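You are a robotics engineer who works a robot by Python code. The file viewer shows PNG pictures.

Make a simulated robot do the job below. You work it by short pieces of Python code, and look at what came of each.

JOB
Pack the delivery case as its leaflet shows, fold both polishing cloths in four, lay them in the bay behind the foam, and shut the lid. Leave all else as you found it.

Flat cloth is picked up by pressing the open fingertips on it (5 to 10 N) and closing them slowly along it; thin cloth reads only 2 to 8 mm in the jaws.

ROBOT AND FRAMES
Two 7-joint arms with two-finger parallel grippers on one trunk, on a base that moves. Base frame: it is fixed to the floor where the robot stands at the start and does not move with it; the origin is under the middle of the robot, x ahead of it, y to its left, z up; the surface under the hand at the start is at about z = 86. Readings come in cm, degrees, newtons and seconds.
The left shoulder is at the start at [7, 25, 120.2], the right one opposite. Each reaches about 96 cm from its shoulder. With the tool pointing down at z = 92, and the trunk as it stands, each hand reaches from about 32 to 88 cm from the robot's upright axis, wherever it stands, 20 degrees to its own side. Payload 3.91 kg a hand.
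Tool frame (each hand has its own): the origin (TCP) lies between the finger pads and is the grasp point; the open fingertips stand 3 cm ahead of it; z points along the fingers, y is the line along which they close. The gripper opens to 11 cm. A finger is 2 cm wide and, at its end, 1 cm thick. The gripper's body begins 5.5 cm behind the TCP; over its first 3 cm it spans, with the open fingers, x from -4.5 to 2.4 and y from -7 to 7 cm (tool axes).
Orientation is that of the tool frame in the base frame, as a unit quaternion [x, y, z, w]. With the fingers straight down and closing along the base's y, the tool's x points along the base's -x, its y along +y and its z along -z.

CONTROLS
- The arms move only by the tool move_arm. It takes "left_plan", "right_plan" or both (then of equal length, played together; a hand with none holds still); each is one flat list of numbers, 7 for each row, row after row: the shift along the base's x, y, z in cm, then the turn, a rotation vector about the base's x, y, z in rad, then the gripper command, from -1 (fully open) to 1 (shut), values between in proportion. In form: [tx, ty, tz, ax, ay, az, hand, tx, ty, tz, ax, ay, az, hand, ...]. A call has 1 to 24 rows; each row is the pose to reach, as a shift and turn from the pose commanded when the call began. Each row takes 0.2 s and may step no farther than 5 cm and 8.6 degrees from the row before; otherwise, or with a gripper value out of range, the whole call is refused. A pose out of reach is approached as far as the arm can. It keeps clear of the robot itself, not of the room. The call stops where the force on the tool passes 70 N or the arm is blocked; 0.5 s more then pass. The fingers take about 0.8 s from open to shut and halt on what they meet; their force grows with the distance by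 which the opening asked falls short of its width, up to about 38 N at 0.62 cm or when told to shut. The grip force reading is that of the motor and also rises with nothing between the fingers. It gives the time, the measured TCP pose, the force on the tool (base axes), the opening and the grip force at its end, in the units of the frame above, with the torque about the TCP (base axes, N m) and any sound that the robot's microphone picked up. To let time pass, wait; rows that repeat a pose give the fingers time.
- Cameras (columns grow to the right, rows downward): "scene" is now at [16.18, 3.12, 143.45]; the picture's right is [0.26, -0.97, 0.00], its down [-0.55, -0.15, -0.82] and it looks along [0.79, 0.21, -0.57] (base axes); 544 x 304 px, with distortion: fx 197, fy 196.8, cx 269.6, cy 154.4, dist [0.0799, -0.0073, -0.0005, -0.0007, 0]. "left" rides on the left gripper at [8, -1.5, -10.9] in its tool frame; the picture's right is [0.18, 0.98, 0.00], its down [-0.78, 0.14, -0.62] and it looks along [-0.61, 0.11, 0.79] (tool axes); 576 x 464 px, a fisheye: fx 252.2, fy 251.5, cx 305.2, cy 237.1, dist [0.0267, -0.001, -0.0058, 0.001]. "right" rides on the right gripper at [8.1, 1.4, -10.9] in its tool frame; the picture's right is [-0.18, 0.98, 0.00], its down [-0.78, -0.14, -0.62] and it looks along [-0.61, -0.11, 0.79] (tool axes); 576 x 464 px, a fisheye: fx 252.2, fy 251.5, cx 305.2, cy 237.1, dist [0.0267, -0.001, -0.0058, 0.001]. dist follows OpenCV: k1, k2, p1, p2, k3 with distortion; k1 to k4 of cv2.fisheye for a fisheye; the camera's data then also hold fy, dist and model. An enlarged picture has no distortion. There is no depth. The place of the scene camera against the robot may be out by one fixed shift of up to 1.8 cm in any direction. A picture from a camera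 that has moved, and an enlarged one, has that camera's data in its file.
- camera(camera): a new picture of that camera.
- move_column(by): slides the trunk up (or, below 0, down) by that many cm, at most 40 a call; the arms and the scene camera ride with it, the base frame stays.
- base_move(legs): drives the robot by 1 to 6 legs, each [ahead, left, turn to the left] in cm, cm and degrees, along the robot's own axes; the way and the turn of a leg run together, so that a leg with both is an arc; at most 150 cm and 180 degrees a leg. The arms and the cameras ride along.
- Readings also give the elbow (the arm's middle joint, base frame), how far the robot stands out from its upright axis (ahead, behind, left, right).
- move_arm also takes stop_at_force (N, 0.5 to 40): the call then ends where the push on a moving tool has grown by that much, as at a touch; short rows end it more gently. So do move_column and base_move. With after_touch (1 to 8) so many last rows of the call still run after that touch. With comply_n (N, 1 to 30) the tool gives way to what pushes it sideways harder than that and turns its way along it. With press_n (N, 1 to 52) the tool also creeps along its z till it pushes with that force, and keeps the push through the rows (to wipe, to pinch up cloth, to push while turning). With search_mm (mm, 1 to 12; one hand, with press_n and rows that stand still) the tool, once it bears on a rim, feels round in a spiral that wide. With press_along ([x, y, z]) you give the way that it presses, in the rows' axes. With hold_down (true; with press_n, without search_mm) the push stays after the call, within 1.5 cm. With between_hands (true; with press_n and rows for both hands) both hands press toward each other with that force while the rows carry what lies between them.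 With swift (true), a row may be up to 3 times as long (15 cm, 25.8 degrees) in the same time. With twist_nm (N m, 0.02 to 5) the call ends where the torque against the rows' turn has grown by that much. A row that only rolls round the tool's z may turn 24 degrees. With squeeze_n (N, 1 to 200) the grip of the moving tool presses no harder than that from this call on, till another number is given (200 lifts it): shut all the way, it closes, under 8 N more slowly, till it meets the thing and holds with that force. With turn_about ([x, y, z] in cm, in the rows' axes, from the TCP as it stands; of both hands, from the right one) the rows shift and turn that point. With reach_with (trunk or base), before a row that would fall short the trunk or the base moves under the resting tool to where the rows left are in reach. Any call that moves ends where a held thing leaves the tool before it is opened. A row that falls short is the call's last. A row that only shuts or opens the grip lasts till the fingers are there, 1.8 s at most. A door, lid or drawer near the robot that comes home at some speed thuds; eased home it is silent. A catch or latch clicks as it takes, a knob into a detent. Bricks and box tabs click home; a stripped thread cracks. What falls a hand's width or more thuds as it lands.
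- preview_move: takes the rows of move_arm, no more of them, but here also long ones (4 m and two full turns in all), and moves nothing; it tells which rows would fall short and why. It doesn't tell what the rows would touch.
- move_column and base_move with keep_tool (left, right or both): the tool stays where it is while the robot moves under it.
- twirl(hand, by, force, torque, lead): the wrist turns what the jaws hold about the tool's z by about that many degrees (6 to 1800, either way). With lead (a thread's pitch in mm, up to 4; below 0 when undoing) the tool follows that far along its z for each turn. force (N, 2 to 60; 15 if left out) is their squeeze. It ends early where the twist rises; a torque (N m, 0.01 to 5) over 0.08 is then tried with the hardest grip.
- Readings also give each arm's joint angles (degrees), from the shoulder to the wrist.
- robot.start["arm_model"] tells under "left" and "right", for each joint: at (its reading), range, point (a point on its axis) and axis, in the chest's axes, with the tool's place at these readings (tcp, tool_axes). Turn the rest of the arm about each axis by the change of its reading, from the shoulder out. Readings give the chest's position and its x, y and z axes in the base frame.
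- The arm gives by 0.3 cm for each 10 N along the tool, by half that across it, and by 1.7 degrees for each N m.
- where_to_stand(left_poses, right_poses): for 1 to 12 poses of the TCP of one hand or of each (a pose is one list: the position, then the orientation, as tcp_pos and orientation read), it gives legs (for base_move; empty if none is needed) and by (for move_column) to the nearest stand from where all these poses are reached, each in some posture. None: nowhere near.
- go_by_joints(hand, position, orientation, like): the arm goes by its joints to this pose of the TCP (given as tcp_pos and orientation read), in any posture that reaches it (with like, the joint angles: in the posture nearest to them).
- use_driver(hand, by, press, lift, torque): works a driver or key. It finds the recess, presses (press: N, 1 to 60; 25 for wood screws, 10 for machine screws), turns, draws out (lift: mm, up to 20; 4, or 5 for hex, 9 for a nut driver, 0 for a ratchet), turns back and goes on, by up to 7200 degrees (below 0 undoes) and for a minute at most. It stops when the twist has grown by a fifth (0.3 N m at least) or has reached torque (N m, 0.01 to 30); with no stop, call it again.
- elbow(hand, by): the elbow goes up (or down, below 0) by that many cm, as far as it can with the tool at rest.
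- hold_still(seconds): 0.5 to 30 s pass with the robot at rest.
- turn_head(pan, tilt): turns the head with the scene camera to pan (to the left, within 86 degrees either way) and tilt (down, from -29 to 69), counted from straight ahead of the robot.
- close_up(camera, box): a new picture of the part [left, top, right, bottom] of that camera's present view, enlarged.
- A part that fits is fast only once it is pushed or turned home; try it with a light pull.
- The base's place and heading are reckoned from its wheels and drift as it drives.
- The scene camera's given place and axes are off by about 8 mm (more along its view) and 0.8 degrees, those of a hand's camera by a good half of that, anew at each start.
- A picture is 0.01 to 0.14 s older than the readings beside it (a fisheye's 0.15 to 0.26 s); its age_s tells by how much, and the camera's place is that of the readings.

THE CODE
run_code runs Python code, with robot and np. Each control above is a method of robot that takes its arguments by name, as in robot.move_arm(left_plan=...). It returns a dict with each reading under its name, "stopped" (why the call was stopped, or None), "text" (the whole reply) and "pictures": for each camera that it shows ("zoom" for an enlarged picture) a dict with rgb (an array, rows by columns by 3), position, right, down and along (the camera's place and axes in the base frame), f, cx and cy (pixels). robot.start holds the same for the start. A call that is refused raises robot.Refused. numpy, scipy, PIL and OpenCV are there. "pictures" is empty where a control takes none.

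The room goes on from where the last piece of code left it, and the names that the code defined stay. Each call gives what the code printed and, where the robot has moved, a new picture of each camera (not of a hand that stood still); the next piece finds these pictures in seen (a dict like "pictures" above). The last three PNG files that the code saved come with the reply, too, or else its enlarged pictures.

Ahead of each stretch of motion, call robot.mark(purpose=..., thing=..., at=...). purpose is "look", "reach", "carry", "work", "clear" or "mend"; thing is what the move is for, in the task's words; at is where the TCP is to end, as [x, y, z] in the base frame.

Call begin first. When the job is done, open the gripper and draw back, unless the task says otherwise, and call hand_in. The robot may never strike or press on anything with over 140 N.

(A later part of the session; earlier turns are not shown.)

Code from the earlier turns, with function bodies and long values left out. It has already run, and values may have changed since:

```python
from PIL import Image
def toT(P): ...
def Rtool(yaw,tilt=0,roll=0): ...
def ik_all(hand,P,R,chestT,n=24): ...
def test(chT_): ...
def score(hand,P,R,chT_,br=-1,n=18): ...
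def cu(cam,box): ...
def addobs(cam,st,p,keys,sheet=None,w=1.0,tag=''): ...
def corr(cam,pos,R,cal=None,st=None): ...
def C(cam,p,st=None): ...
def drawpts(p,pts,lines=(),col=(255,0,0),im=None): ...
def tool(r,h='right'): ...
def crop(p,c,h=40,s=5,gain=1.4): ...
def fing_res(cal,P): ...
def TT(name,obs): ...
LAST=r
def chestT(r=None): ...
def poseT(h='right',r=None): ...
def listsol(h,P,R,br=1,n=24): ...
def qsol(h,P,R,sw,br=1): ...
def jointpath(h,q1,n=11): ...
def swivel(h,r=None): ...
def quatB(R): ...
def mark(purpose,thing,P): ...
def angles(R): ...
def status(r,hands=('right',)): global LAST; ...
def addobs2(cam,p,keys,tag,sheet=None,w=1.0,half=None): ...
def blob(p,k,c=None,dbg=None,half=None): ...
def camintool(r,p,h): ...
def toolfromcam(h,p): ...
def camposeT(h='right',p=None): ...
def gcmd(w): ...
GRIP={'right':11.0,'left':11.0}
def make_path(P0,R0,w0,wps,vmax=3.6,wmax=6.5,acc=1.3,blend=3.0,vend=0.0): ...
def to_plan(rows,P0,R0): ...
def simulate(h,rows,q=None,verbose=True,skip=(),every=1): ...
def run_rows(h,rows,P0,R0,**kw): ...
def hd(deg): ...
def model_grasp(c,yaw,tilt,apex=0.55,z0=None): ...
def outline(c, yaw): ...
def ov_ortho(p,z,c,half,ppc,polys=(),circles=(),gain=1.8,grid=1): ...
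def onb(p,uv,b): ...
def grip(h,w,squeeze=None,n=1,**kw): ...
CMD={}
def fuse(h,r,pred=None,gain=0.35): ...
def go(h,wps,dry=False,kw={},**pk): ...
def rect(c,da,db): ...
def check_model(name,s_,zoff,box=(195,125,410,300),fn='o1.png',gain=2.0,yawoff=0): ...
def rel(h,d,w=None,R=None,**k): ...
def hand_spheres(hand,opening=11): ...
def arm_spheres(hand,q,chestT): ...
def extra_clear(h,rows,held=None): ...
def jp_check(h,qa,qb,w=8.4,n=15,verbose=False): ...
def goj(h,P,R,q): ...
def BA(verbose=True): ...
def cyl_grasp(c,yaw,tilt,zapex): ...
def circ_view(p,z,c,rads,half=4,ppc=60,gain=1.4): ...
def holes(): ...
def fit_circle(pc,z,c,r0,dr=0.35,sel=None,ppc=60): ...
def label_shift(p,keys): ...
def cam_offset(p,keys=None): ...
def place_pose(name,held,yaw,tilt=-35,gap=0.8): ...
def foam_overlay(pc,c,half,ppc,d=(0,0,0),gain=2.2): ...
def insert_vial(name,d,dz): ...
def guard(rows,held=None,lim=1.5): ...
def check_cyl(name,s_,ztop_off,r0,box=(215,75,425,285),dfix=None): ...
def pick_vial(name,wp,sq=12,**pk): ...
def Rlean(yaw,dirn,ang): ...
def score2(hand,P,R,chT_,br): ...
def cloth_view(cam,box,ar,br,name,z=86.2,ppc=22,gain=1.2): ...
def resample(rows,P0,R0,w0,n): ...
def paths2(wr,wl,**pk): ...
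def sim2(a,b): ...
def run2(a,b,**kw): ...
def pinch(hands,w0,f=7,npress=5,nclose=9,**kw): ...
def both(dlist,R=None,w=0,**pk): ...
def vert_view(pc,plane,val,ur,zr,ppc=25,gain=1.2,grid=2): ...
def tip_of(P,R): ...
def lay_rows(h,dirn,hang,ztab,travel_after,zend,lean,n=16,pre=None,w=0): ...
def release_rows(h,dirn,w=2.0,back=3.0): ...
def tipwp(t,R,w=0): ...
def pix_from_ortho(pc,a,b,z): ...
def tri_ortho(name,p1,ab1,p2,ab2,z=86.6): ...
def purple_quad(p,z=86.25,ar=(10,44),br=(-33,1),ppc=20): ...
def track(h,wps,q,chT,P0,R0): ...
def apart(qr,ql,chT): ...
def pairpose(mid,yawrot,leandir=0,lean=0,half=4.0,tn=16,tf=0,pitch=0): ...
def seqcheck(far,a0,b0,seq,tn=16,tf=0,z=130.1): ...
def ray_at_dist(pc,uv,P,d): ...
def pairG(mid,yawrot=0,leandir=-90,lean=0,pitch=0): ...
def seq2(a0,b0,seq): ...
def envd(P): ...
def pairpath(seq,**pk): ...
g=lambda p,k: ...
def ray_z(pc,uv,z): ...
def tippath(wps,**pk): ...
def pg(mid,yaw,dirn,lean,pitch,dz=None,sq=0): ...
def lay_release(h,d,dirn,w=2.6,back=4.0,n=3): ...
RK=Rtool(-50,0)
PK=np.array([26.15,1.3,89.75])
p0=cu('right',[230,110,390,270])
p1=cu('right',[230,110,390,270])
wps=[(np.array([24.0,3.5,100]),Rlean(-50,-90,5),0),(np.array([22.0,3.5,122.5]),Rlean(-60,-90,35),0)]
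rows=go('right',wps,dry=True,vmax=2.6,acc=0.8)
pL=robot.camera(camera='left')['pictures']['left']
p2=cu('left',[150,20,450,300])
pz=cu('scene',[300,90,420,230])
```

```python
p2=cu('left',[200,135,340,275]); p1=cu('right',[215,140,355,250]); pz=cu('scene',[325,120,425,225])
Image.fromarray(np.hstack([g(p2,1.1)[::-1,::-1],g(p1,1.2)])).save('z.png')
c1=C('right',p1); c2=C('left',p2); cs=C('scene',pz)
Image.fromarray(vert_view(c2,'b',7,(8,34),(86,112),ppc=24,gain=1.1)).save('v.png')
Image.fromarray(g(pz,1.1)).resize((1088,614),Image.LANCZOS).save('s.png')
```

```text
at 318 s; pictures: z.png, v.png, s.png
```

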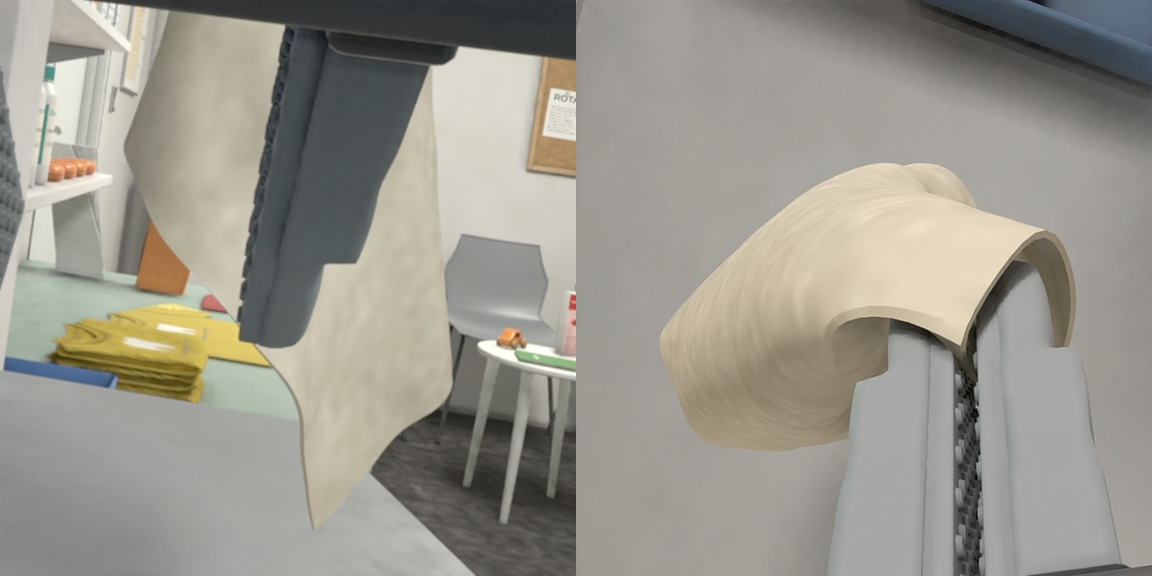

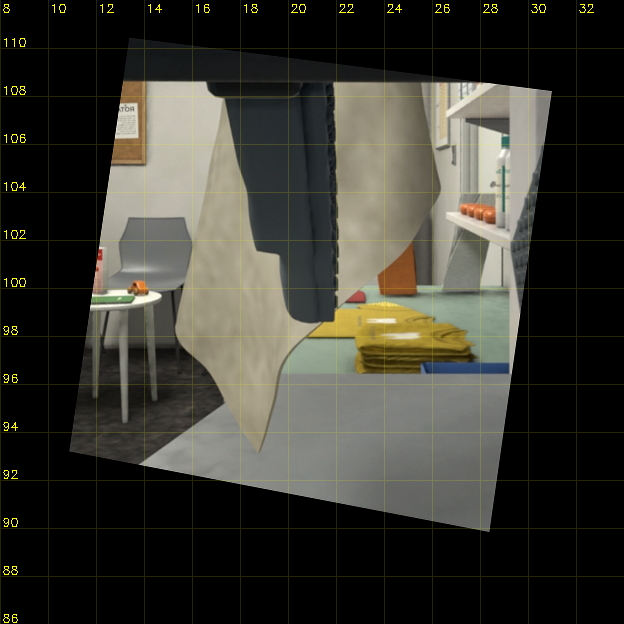

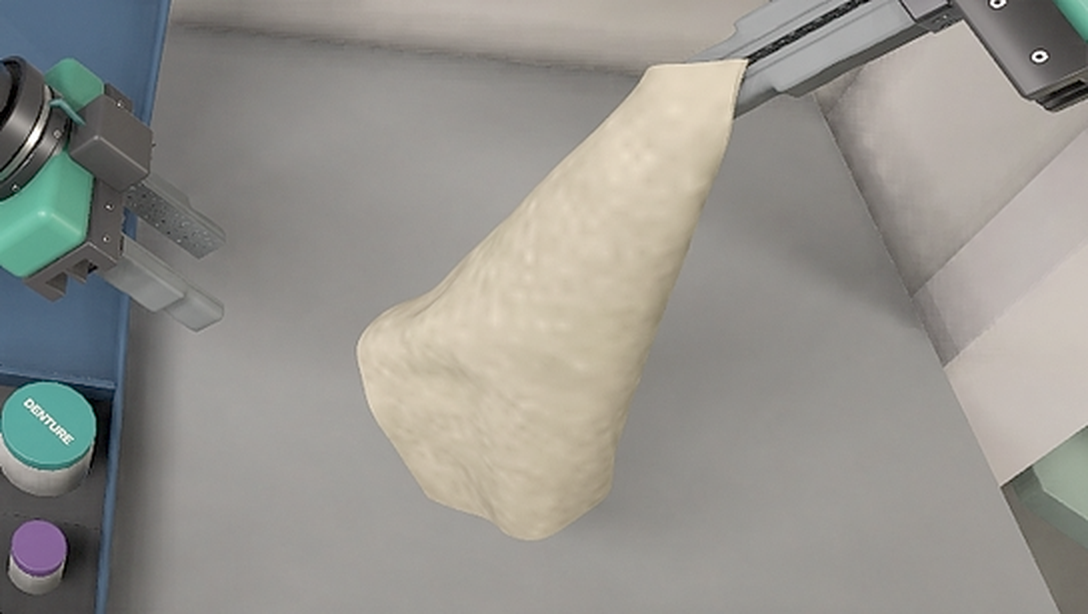

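```python
t=tip_of(*CMD['right']); R2=Rlean(22,-90,25)
wps=[tipwp(t+[1.5,0,0.0],R2,0)]
rows=go('right',wps,dry=True,wmax=7.5)
```

```text
sim 15 rows; end q [82, 56, -64, 109, -73, 90, -148] limit margin 24 [(15.2, 'shelf', 'hand', 13), (21.5, 'side', 'fore', 3), (30.1, 'self', 'hand', 9), (30.6, 'lid', 'hand', 7)]
every row is in reach
at 318 s; pictures: scene
```

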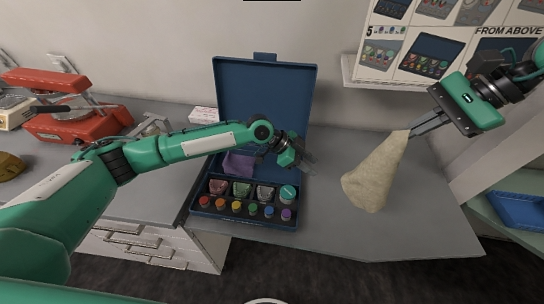

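```python
mark('mend','beige polishing cloth',wps[-1][0])
r=go('right',wps,wmax=7.5)
def views(bl=(200,125,350,275),br_=(190,90,400,290),bs=(315,110,425,230)):
    global p1,p2,pz,c1,c2,cs
    p2=cu('left',bl); p1=cu('right',br_); pz=cu('scene',bs)
    c1=C('right',p1); c2=C('left',p2); cs=C('scene',pz)
    Image.fromarray(np.hstack([g(p2,1.1),g(p1,1.2)])).save('z.png')
    Image.fromarray(g(pz,1.1)).resize((1088,614),Image.LANCZOS).save('s.png')
views()
```

```text
right stop: None P [ 23.43   3.94 122.57] ang [23.8  9.9 23.2] w 0.19 gf 38.2 F [ 0.4  0.5 -0.5] q [82, 57, -63, 110, -72, 90, -147] sw 74 el [-0.0, -30.0, 127.0] chest z 129.4 [(15.6, 'shelf', 'hand'), (22.2, 'side', 'fore')]
   | right joints allow a turn about the tool's z of: [320.0, -20.0]
at 323 s; pictures: scene, right, z.png, s.png
```

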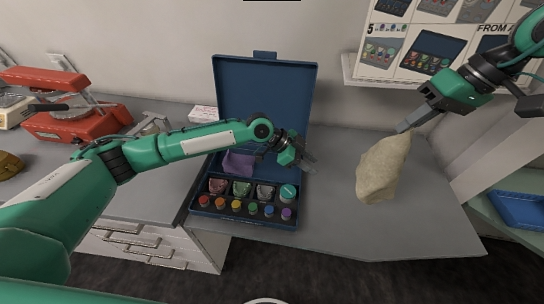

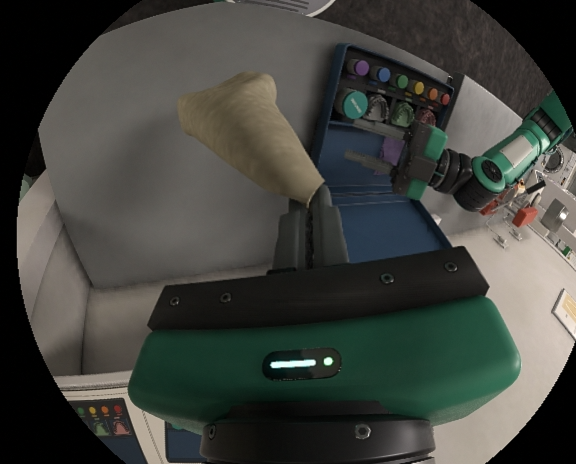

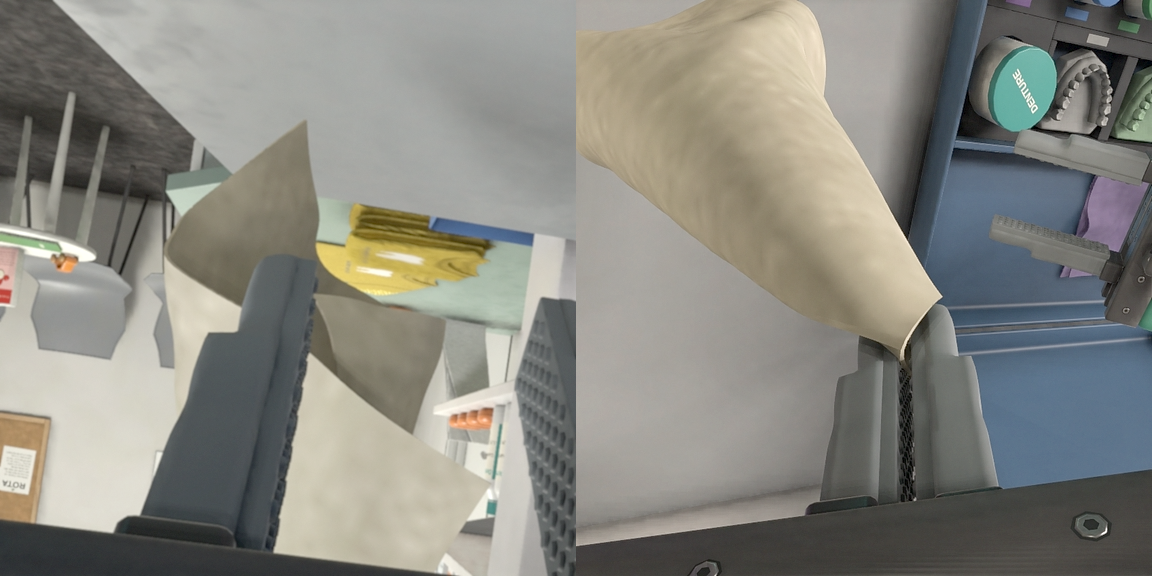

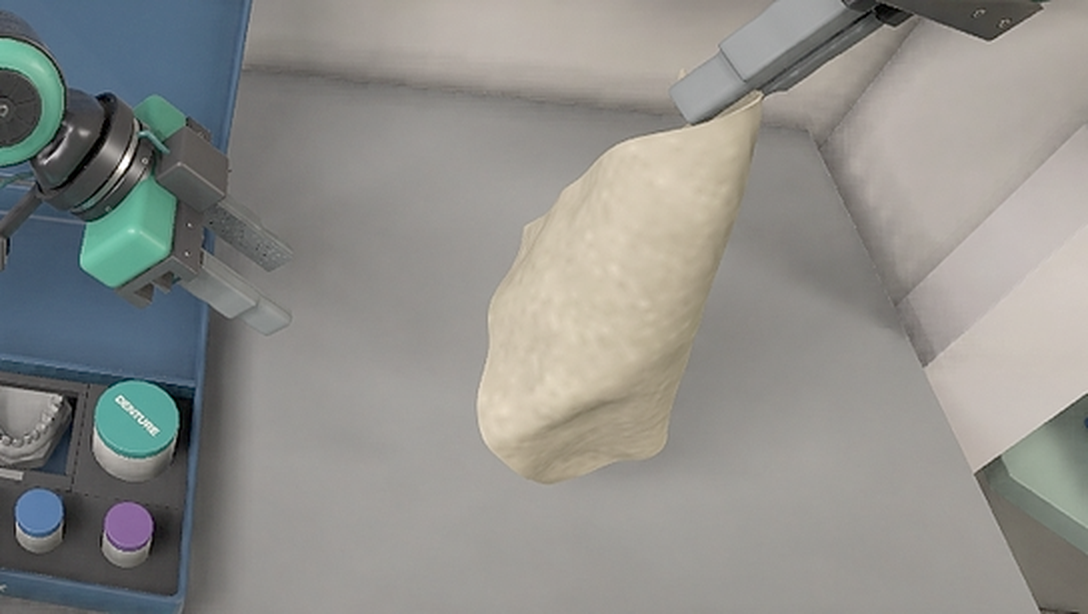

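```python
K2=TT('K2',[(c2,(488,487)),(cs,(525/2,227/2))])
def ray_b(pc,uv,b):
    o=toT(np.array(pc['position'],float)); v=toT(np.array(pc['along'])+np.array(pc['right'])*(uv[0]-pc['cx'])/pc['f']+np.array(pc['down'])*(uv[1]-pc['cy'])/pc['f'])
    return o+v*(b-o[1])/v[1]
for bb in (0,4,8): print(bb,'K2',np.round(ray_b(c2,(488,487),bb),1),'K4',np.round(ray_b(c2,(445,321),bb),1),'K1',np.round(ray_b(c2,(306,121),bb),1))
print(tip_of(*CMD['right']))
Image.fromarray(vert_view(c2,'b',7.5,(10,36),(88,112),ppc=26,gain=1.1)).save('v.png')
pz2=cu('scene',[345,135,385,175]); Image.fromarray(g(pz2,1.0)).resize((1088,614),Image.LANCZOS).save('s.png')
```

```text
K2 [ 28.91   6.9  105.42] [0.03 0.03]
0 K2 [ 30.3   0.  105.6] K4 [27.4  0.  98.8] K1 [20.4  0.  91.4]
4 K2 [ 29.5   4.  105.5] K4 [26.9  4.  99.5] K1 [20.7  4.  92.9]
8 K2 [ 28.7   8.  105.4] K4 [ 26.4   8.  100.1] K1 [21.   8.  94.3]
[ 23.46604992   5.2160698  119.93427152]
at 325 s; pictures: v.png, s.png
```

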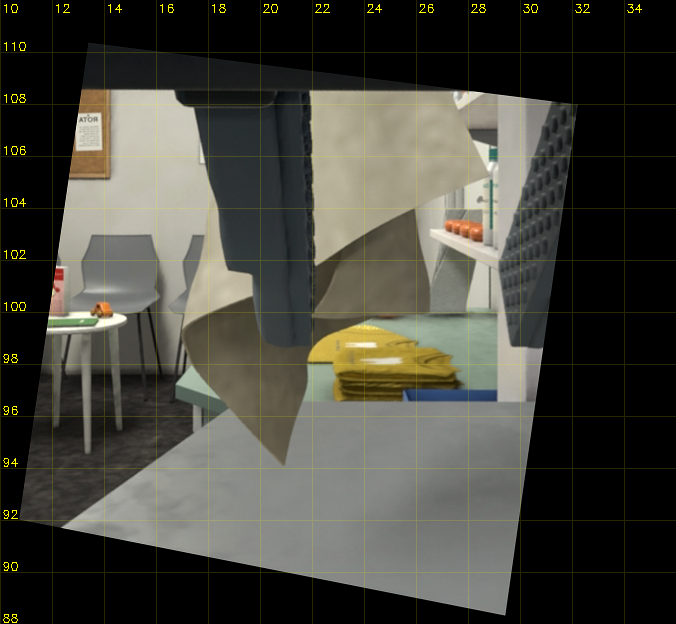

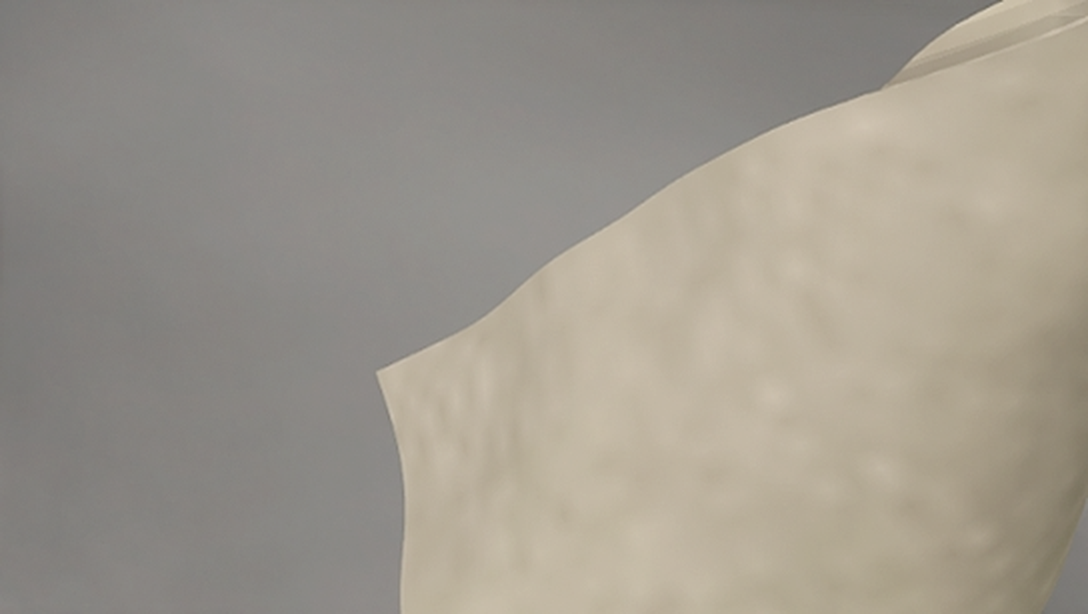

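```python
q0=np.array(LAST['right_joint angles'])
for tp in ((19,8,120),(16,9,120),(20,5,120)):
    for yaw,dirn,ang in ((60,-90,25),(70,-120,25),(70,180,20),(75,-135,35),(65,0,0)):
        R=Rlean(yaw,dirn,ang); P=np.array(tp,float)-3*R[:,2]
        q,mm,e,w=track('right',[(P,R,0)],q0,chestT(),*CMD['right'])
        print(tp,(yaw,dirn,ang),'-x heading',round(np.degrees(np.arctan2(-R[1,0],-R[0,0]))),np.round(q).astype(int).tolist(),'m',mm,'e',e,w[:1])
```

```text
(19, 8, 120) (60, -90, 25) -x heading 58 [57, 39, -27, 118, -85, 114, -171] m 1 e 0.43 [(15.3, 'shelf', 'hand')]
(19, 8, 120) (70, -120, 25) -x heading 71 [74, 53, -51, 128, -90, 95, -171] m 1 e 3.12 [(15.3, 'shelf', 'hand')]
(19, 8, 120) (70, 180, 20) -x heading 71 [114, 51, -96, 129, -91, 86, -171] m 1 e 0.22 [(15.3, 'shelf', 'hand')]
(19, 8, 120) (75, -135, 35) -x heading 80 [152, 52, -146, 137, -93, 35, -171] m 1 e 2.29 [(15.3, 'shelf', 'hand')]
(19, 8, 120) (65, 0, 0) -x heading 65 [84, 43, -61, 116, -84, 114, -171] m 1 e 0.18 [(15.2, 'shelf', 'hand')]
(16, 9, 120) (60, -90, 25) -x heading 58 [71, 53, -48, 123, -76, 95, -171] m 1 e 0.01 [(15.4, 'shelf', 'hand')]
(16, 9, 120) (70, -120, 25) -x heading 71 [66, 49, -40, 132, -90, 102, -171] m 1 e 1.8 [(15.4, 'shelf', 'hand')]
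(16, 9, 120) (70, 180, 20) -x heading 71 [92, 48, -70, 133, -95, 103, -168] m 4 e 0.0 [(15.4, 'shelf', 'hand')]
(16, 9, 120) (75, -135, 35) -x heading 80 [154, 52, -146, 140, -91, 35, -171] m 1 e 1.51 [(15.4, 'shelf', 'hand')]
(16, 9, 120) (65, 0, 0) -x heading 65 [90, 45, -69, 121, -79, 108, -167] m 5 e 0.0 [(15.3, 'shelf', 'hand')]
(20, 5, 120) (60, -90, 25) -x heading 58 [57, 42, -26, 116, -84, 114, -171] m 1 e 1.79 [(15.3, 'shelf', 'hand')]
(20, 5, 120) (70, -120, 25) -x heading 71 [74, 56, -50, 127, -90, 95, -171] m 1 e 4.57 [(15.3, 'shelf', 'hand')]
(20, 5, 120) (70, 180, 20) -x heading 71 [127, 52, -112, 130, -90, 78, -171] m 1 e 1.53 [(15.3, 'shelf', 'hand')]
(20, 5, 120) (75, -135, 35) -x heading 80 [151, 56, -146, 136, -97, 38, -171] m 1 e 3.53 [(15.3, 'shelf', 'hand')]
(20, 5, 120) (65, 0, 0) -x heading 65 [84, 46, -62, 116, -84, 114, -171] m 1 e 1.63 [(15.2, 'shelf', 'hand')]
at 325 s; pictures: none, as the robot has not moved
```

```python
RR=Rlean(42,-110,22); wr=[tipwp((17.5,8,120),RR,0)]
RL=Rtool(-150,60); K2p=np.array([22.1,11.3,105.4]); PLg=K2p-RL@np.array([1.6,0,0.8])
wl=[(np.array([29.0,21.5,108.0]),Rtool(-125,58),4.5),(PLg-7.5*RL[:,2],RL,5.0)]
a,b=paths2(wr,wl,wmax=6); sim2(a,b); print(PLg,b[-1][0])
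print(track('left',[(PLg,RL,0)],simulate('left',b,verbose=False),chestT(),*b[-1][:2]))
```

```text
sim 14 rows; end q [83, 58, -62, 125, -79, 88, -154] limit margin 18 [(15.4, 'shelf', 'hand', 0), (22.3, 'side', 'fore', 0), (24.0, 'self', 'hand', 13), (31.7, 'lid', 'hand', 0)]
sim 14 rows; end q [73, -3, -67, 49, 122, -104, -93] limit margin 11 [(3.0, 'lid', 'hand', 12), (3.1, 'shelf', 'hand', 13), (12.3, 'case', 'hand', 0), (15.5, 'ltable', 'fore', 2)]
  hands apart (16.7, 13) elbows [ -0. -31. 127.] [ 15.  48. 118.]
   every row is in reach
[ 22.00717968  11.24641016 107.18564065] [ 27.63217968  14.49400543 110.93564065]
(array([ 67.06413425,  -1.75193985, -69.51162657,  59.38674619,
       119.85169417, -96.30161973, -87.9247448 ]), 12, 0.0, [(3.0, 'shelf', 'hand'), (3.4, 'lid', 'hand'), (13.7, 'case', 'hand')])
at 325 s; pictures: scene
```

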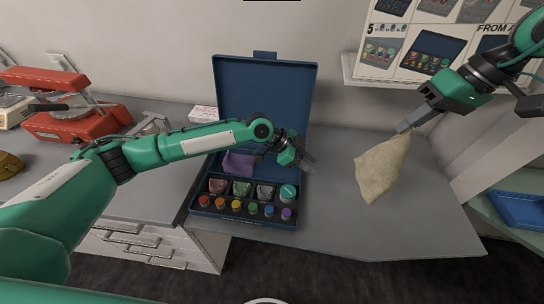

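```python
r=robot.hold_still(seconds=1.5)
views()
print(r['text'][:80])
```

```text
time_s: 326.1
left_tcp_pos: [29.32, 15.98, 104.04]
left_orientation: [0.712, 0.5
at 327 s; pictures: scene, z.png, s.png
```

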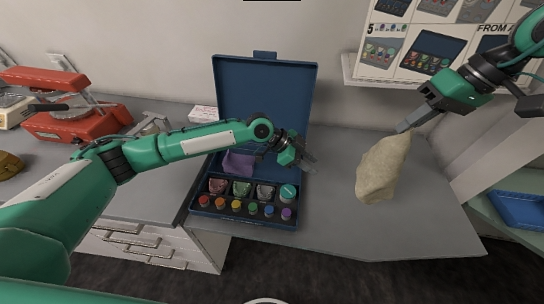

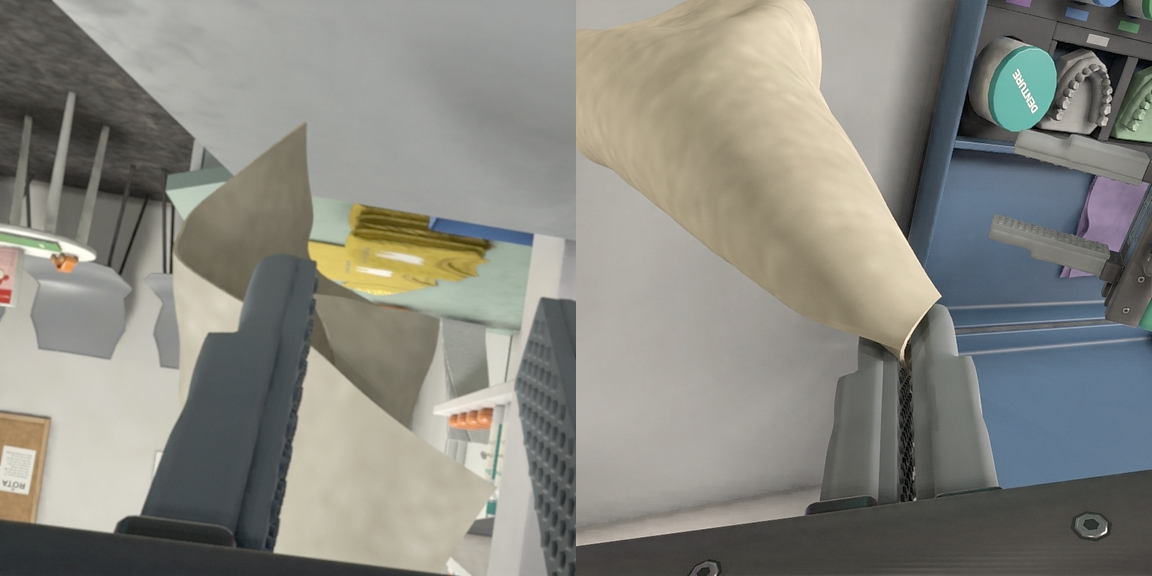

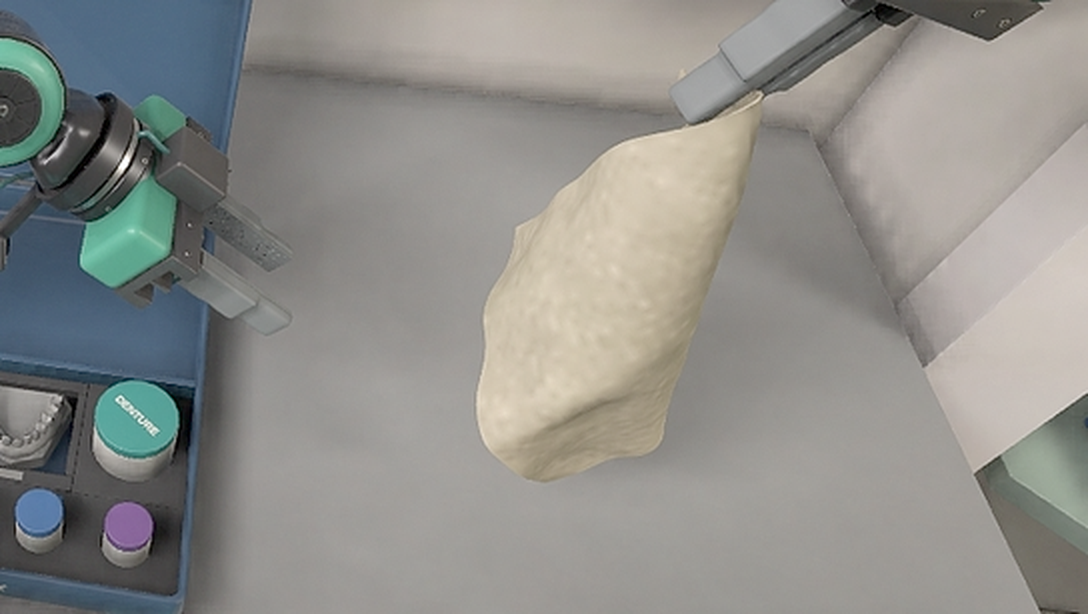

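```python
RR=Rlean(36,-110,18); wr=[tipwp((17.5,8,110.8),RR,0)]
RL=Rtool(-140,58); K2p=np.array([21.5,12.3,96.3]); PLg=K2p-RL@np.array([1.6,0,0.8])
wl=[(PLg-8.5*RL[:,2],RL,6.0)]
a,b=paths2(wr,wl,wmax=5,vmax=2.2,acc=0.6); qr=simulate('right',a); ql=simulate('left',b); print(PLg,b[-1][0],apart(qr,ql,chestT())); extra_clear('left',b)
print(track('left',[(PLg,RL,0)],ql,chestT(),*b[-1][:2]))
```

```text
sim 15 rows; end q [76, 58, -69, 126, -90, 83, -149] limit margin 18 [(15.3, 'shelf', 'hand', 0), (22.3, 'side', 'fore', 0), (23.3, 'self', 'hand', 14), (31.6, 'lid', 'hand', 0)]
sim 15 rows; end q [65, 5, -70, 58, 118, -92, -90] limit margin 23 [(3.8, 'lid', 'hand', 14), (9.3, 'shelf', 'hand', 14), (9.4, 'case', 'hand', 13), (13.4, 'table', 'hand', 14)]
[21.37020729 12.19109099 98.08081237] [ 26.89216881  16.82456686 102.58512611] (17.4, 'hand', 'hand')
  fingers/things [(11.6, 'f:case', 10), (11.7, 'Vjar', 0), (13.8, 'f:lid', 9), (14.2, 'V2', 0), (14.3, 'V1', 0)]
(array([ 59.74916101,   3.151487  , -72.51054994,  63.93871115,
       114.25731542, -84.26717526, -87.36551573]), 24, 0.0, [(4.0, 'lid', 'hand'), (4.8, 'case', 'hand'), (8.9, 'table', 'hand')])
at 327 s; pictures: none, as the robot has not moved
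```

```python
mark('mend','beige polishing cloth',PLg)
r=run2(a,b)
pa=cu('scene',[305,140,405,240])
r=robot.hold_still(seconds=0.8)
views(bl=(215,90,395,270),br_=(190,50,400,260),bs=(305,140,405,240))
Image.fromarray(np.hstack([g(pa,1.1),g(pz,1.1)])).resize((1632,460),Image.LANCZOS).save('s.png')
```

```text
right stop: None P [ 17.12   7.12 113.51] ang [37.1 15.1 10.2] w 0.19 gf 37.9 F [-0.7  1.1 -0.6] q [75, 59, -68, 127, -90, 84, -149] sw 79 el [-1.0, -31.0, 124.0] chest z 129.59 [(21.9, 'shelf', 'hand'), (23.0, 'self', 'hand')]
left stop: None P [ 26.54  16.96 102.52] ang [-1.398e+02  5.810e+01 -1.000e-01] w 6.02 gf 0.1 F [-0.2 -0.5  0.7] q [65, 6, -70, 60, 118, -91, -89] sw 63 el [13.0, 54.0, 113.0] chest z 129.59 [(4.2, 'lid', 'hand'), (9.4, 'shelf', 'hand')]
   | left joints allow a turn about the tool's z of: [80.0, -280.0]
   | right joints allow a turn about the tool's z of: [320.0, -20.0]
at 332 s; pictures: scene, right, left, z.png, s.png
```

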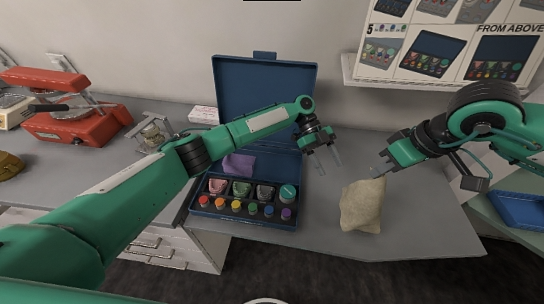

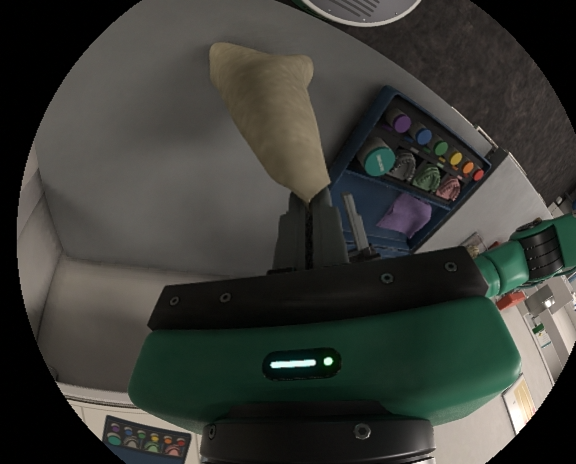

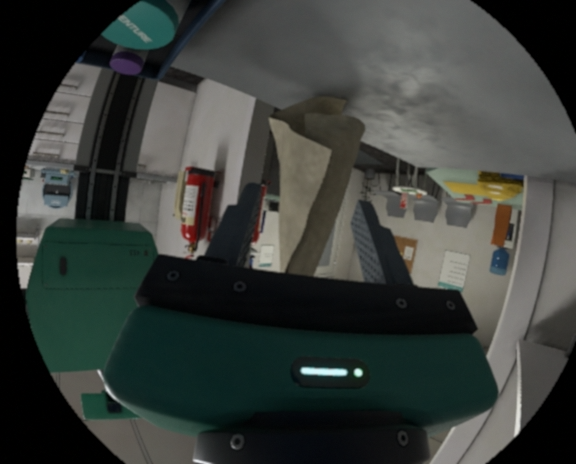

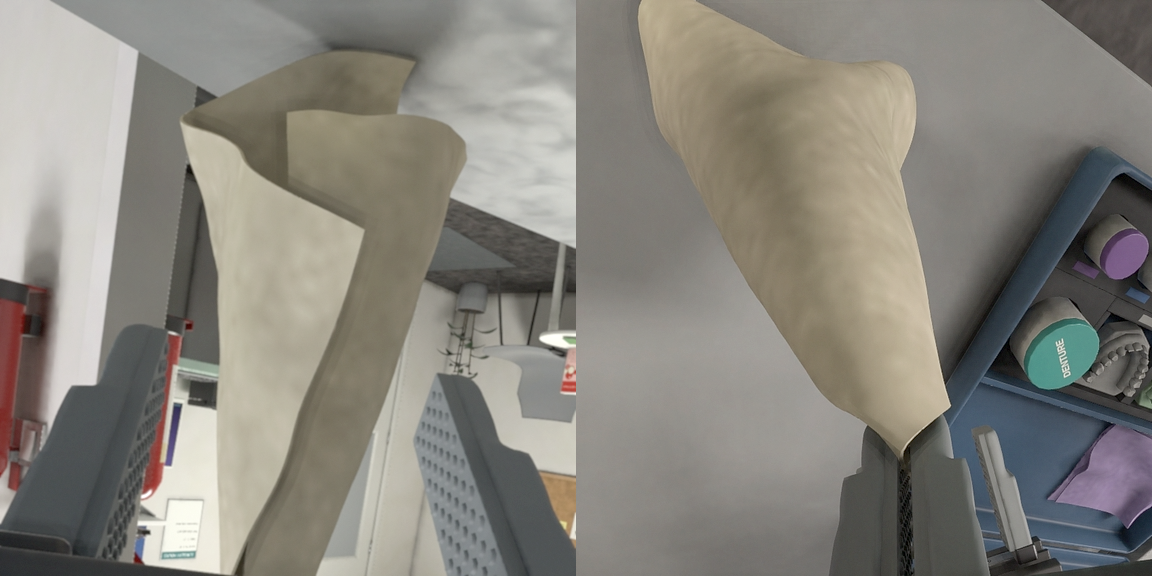

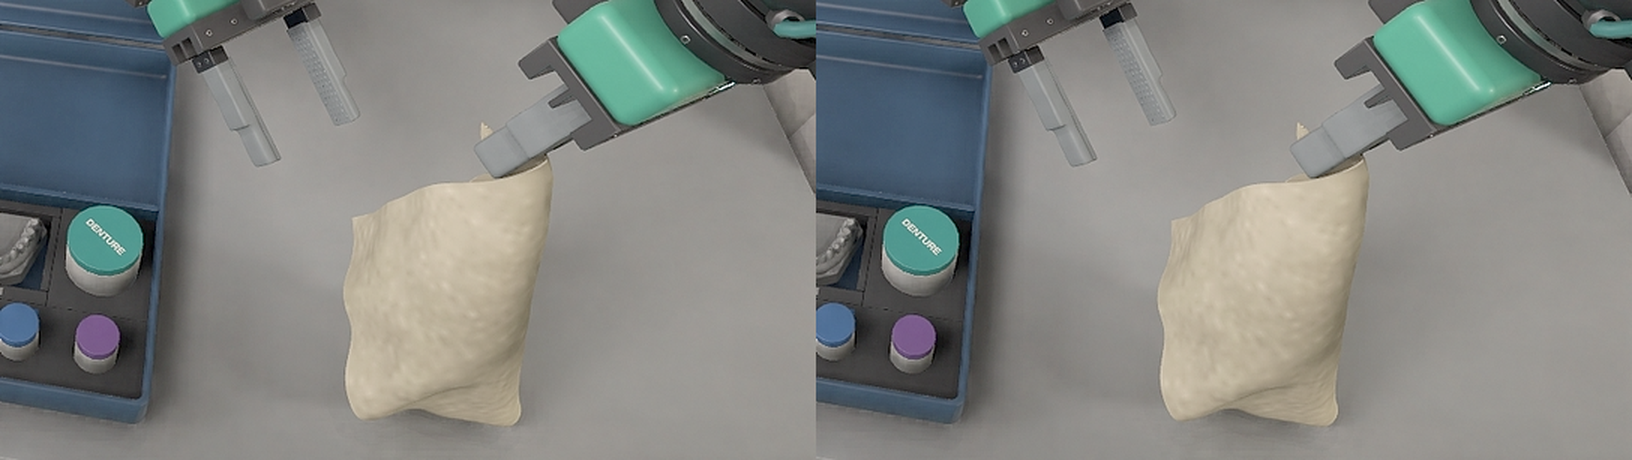

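```python
sc=lambda u,v:((u-816)/1.5,v/1.5)
K2=TT('K2',[(c2,(364,230)),(cs,sc(1172,220))])
E1=TT('lower edge kink',[(c2,(240,153)),(cs,sc(1158,298))])
E2=TT('lower edge end',[(c2,(183,120)),(cs,sc(1172,417))])
for bb in (4,6,8,10): print('K4 at b',bb,np.round(ray_b(c2,(288,112),bb),1))
print(tip_of(*CMD['right']))
```

```text
K2 [22.46 11.06 95.97] [0.08 0.08]
lower edge kink [17.5  11.85 93.45] [0.17 0.17]
lower edge end [10.95 10.21 90.26] [0.17 0.17]
K4 at b 4 [10.6  4.  87.4]
K4 at b 6 [12.8  6.  88.7]
K4 at b 8 [15.   8.  89.9]
K4 at b 10 [17.3 10.  91.2]
[ 17.46064549   7.99603717 110.75566818]
at 332 s; pictures: none, as the robot has not moved
```

```python
RL=Rtool(-160,58); PLg=K2-RL@np.array([1.25,0,0.7])+0.7*hd(110)
wps=[(PLg-5.0*RL[:,2],RL,5.0),(PLg,RL,4.4)]
rows=make_path(*CMD['left'],GRIP['left'],wps,vmax=1.8,acc=0.7,blend=1.5); ql=simulate('left',rows); extra_clear('left',rows); print(apart(np.array(LAST['right_joint angles']),ql,chestT()))
assert ql[5]>-110
mark('mend','beige polishing cloth',PLg)
r=run_rows('left',rows,*CMD['left']); status(r,('left',)); fuse('left',r,rows[-1][:2])
views(bl=(215,110,395,290),br_=(190,50,400,260),bs=(305,140,405,240))
```

```text
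sim 9 rows; end q [64, -9, -76, 43, 115, -103, -107] limit margin 8 [(1.9, 'lid', 'hand', 2), (4.7, 'shelf', 'hand', 3), (5.9, 'case', 'hand', 7), (8.3, 'table', 'hand', 8)]
  fingers/things [(9.1, 'f:table', 8), (11.0, 'f:case', 8), (11.4, 'Vjar', 8), (14.3, 'f:lid', 0), (14.9, 'V0', 8)]
(15.6, 'hand', 'hand')
left stop: None P [22.07 11.58 97.39] ang [-1.601e+02  5.790e+01 -1.000e-01] w 4.42 gf 0.0 F [0.1 0.7 0.2] q [64, -8, -76, 45, 115, -102, -106] sw 65 el [13.0, 45.0, 113.0] chest z 129.4 [(6.1, 'case', 'hand'), (6.8, 'lid', 'hand')]
   | left joints allow a turn about the tool's z of: [60.0, -290.0]
at 335 s; pictures: scene, left, z.png, s.png
```

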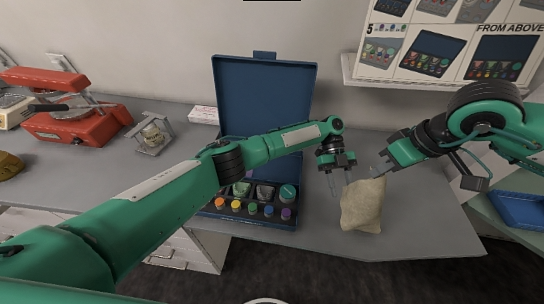

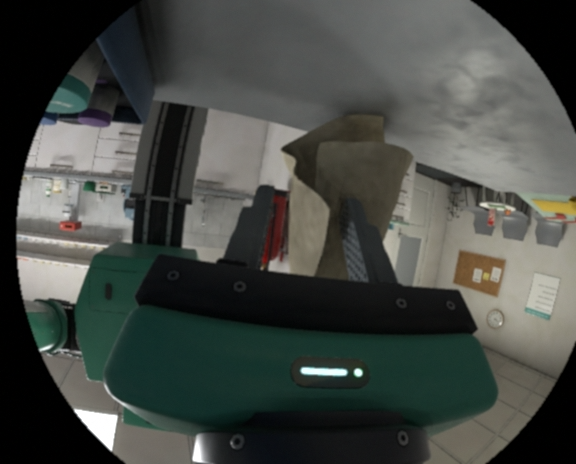

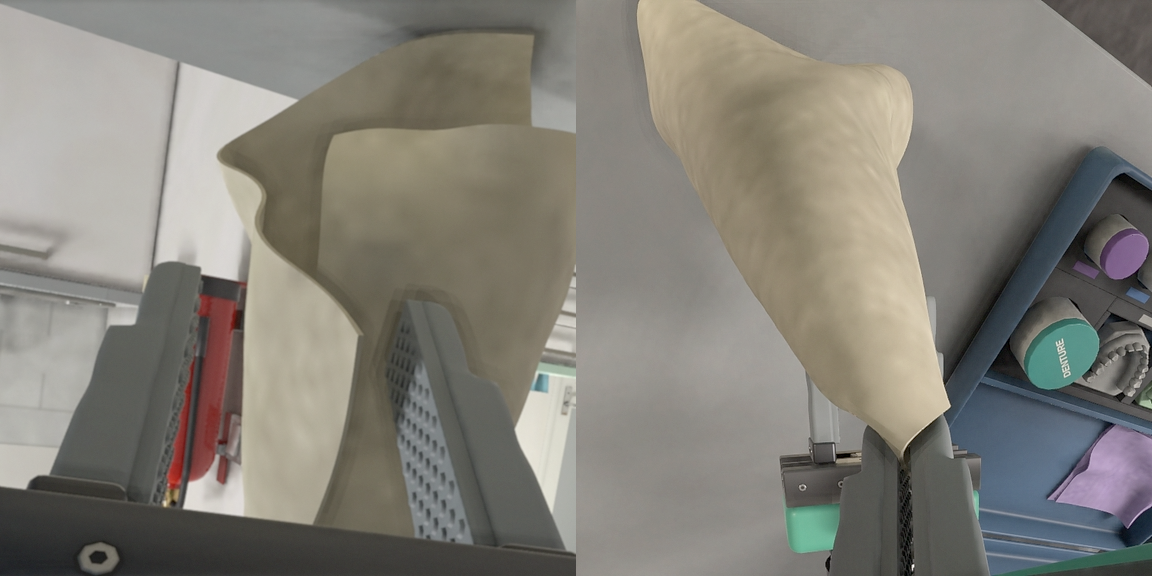

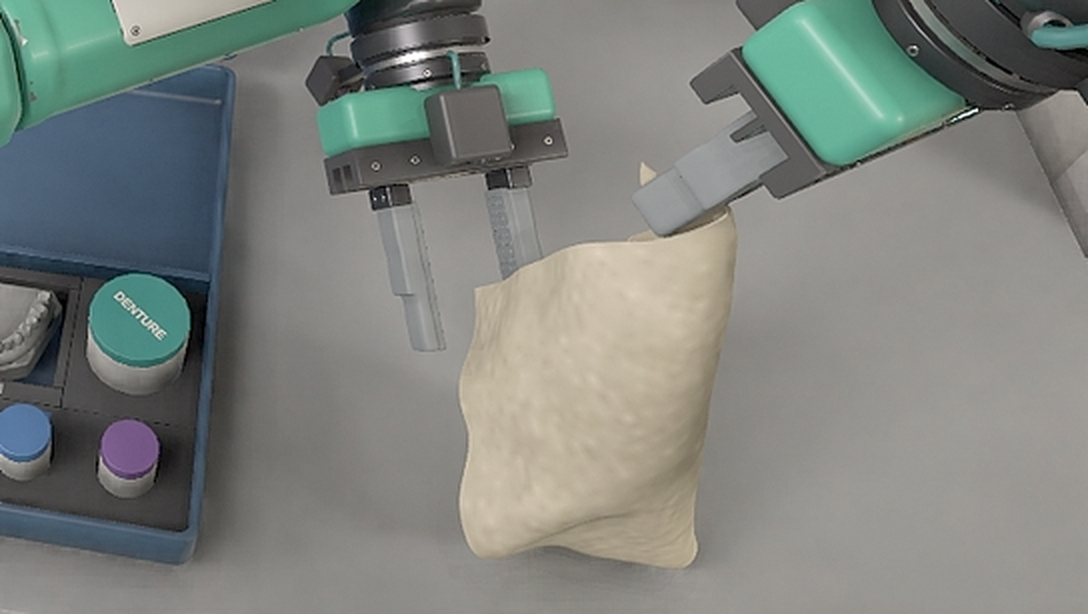

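```python
P,R=CMD['left']; rows=[(P-0.35*hd(110)*f,R,w) for f,w in ((0.4,3.2),(0.8,2.0),(1,0.8),(1,0))]
r=run_rows('left',rows,P,R); status(r,('left',)); fuse('left',r,rows[-1][:2])
views(bl=(235,130,385,280),br_=(190,50,400,260),bs=(305,140,405,240))
```

```text
left stop: None P [22.14 11.43 97.26] ang [-160.1   58.2    0. ] w 0.18 gf 19.8 F [-0.4 -0.4 -0.4] q [64, -9, -76, 43, 115, -102, -107] sw 64 el [12.0, 44.0, 113.0] chest z 129.4 [(6.2, 'case', 'hand'), (6.7, 'lid', 'hand')]
   | left joints allow a turn about the tool's z of: [60.0, -290.0]
at 341 s; pictures: scene, left, z.png, s.png
```

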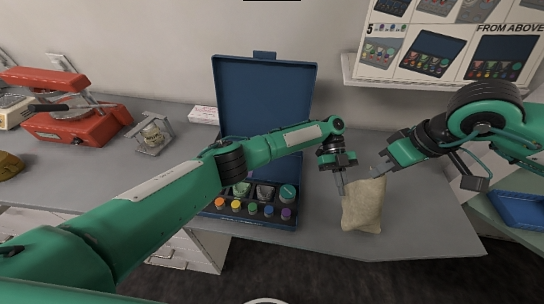

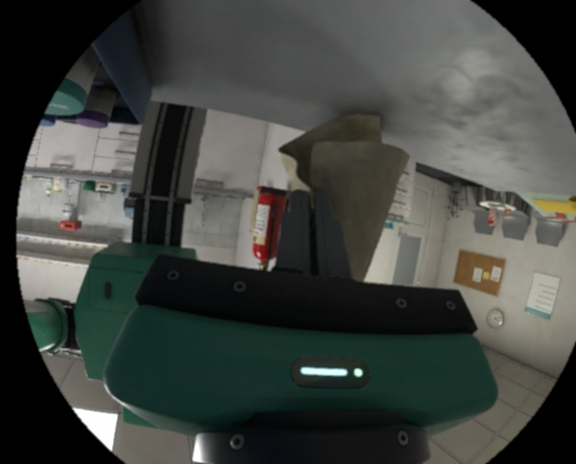

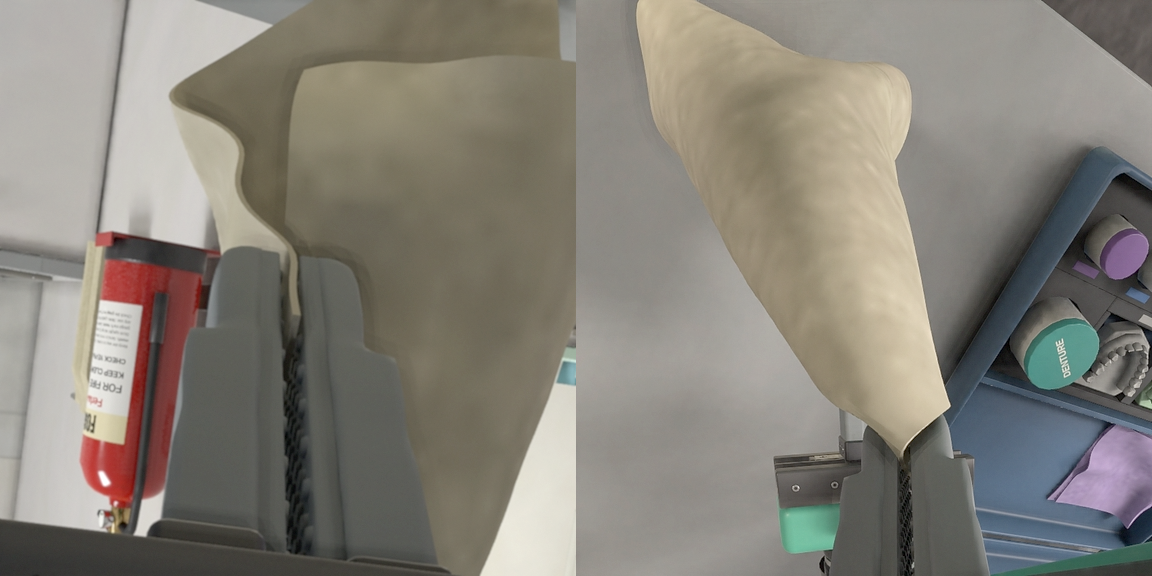

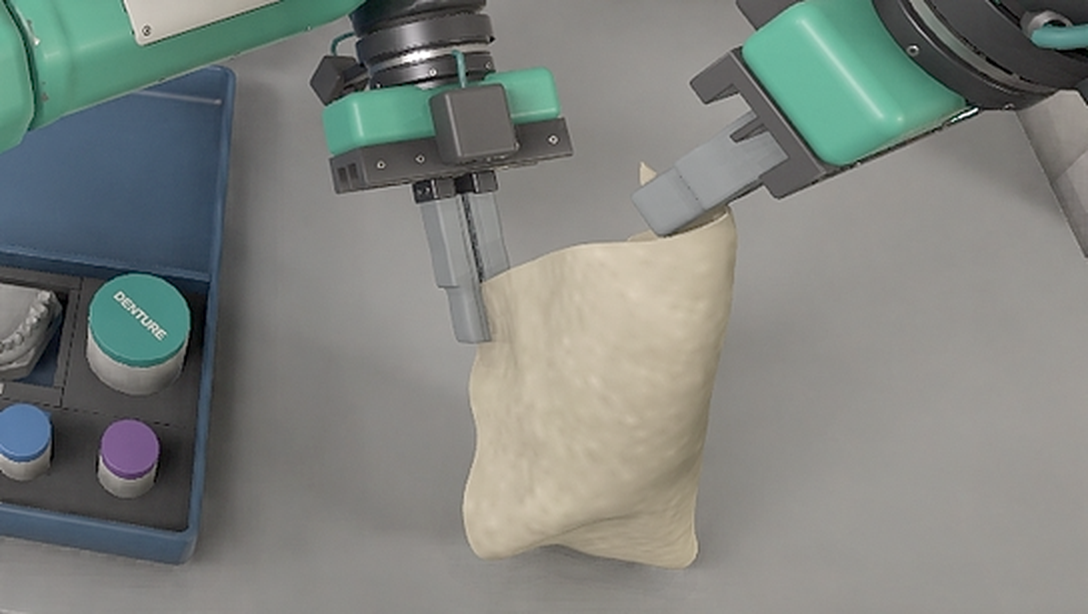

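```python
Ru=Rtool(-90,0)
wr=[tipwp((16.0,2.5,111.5),Rlean(-30,-100,12),0),tipwp((14.0,-2.0,111.0),Rtool(-90,0),0)]
wl=[tipwp((19.0,14.0,101.5),Rtool(-125,35),0),tipwp((14.0,17.0,110.3),Ru,0)]
a,b=paths2(wr,wl,wmax=7,vmax=3.0); sim2(a,b)
print([round(float(np.linalg.norm(x[0]+2*x[1][:,2]-y[0]-y[1][:,2])),1) for x,y in zip(a,b)])
```

```text
sim 21 rows; end q [80, 65, -72, 128, -88, 100, -27] limit margin 15 [(21.3, 'self', 'hand', 5), (21.7, 'shelf', 'hand', 0), (27.9, 'side', 'fore', 0), (31.6, 'table', 'hand', 0)]
sim 21 rows; end q [90, 6, -85, 103, 91, -94, 8] limit margin 14 [(6.1, 'case', 'hand', 0), (6.5, 'lid', 'hand', 0), (7.7, 'shelf', 'hand', 1), (8.7, 'table', 'hand', 0)]
  hands apart (4.1, 20) elbows [ -4. -34. 127.] [ 17.  54. 129.]
   every row is in reach
[15.7, 15.5, 15.2, 15.0, 14.9, 14.8, 14.9, 15.1, 15.3, 15.5, 15.5, 15.6, 15.8, 16.1, 16.5, 16.9, 17.5, 18.1, 18.6, 18.9, 19.0]
at 341 s; pictures: scene
```

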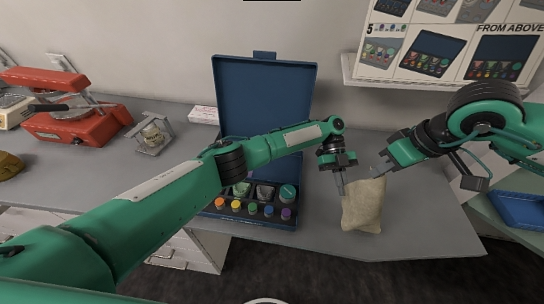

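```python
mark('mend','beige polishing cloth',b[-1][0])
r=run2(a,b)
views(bl=(215,70,395,250),br_=(200,20,420,250),bs=(295,150,425,270))
Image.fromarray(vert_view(cs,'a',14,(-8,24),(84,116),ppc=20,gain=1.1)).save('v.png')
```

```text
right stop: None P [ 13.92  -2.06 113.98] ang [-90.1   0.2  -0.1] w 0.19 gf 37.8 F [-0.4 -0.5  0.2] q [79, 65, -71, 128, -88, 100, -28] sw 82 el [-5.0, -33.0, 127.0] chest z 129.58 [(25.1, 'shelf', 'hand'), (26.0, 'self', 'hand')]
left stop: None P [ 13.73  17.03 113.25] ang [-90.1  -0.1   0.1] w 0.18 gf 19.1 F [ 0.1 -0.2  0. ] q [91, 5, -87, 104, 92, -93, 8] sw 89 el [17.0, 54.0, 131.0] chest z 129.58 [(23.6, 'self', 'hand'), (25.2, 'shelf', 'hand')]
   | left joints allow a turn about the tool's z of: [180.0, -160.0]
   | right joints allow a turn about the tool's z of: [200.0, -140.0]
at 347 s; pictures: scene, right, left, z.png, s.png, v.png
```

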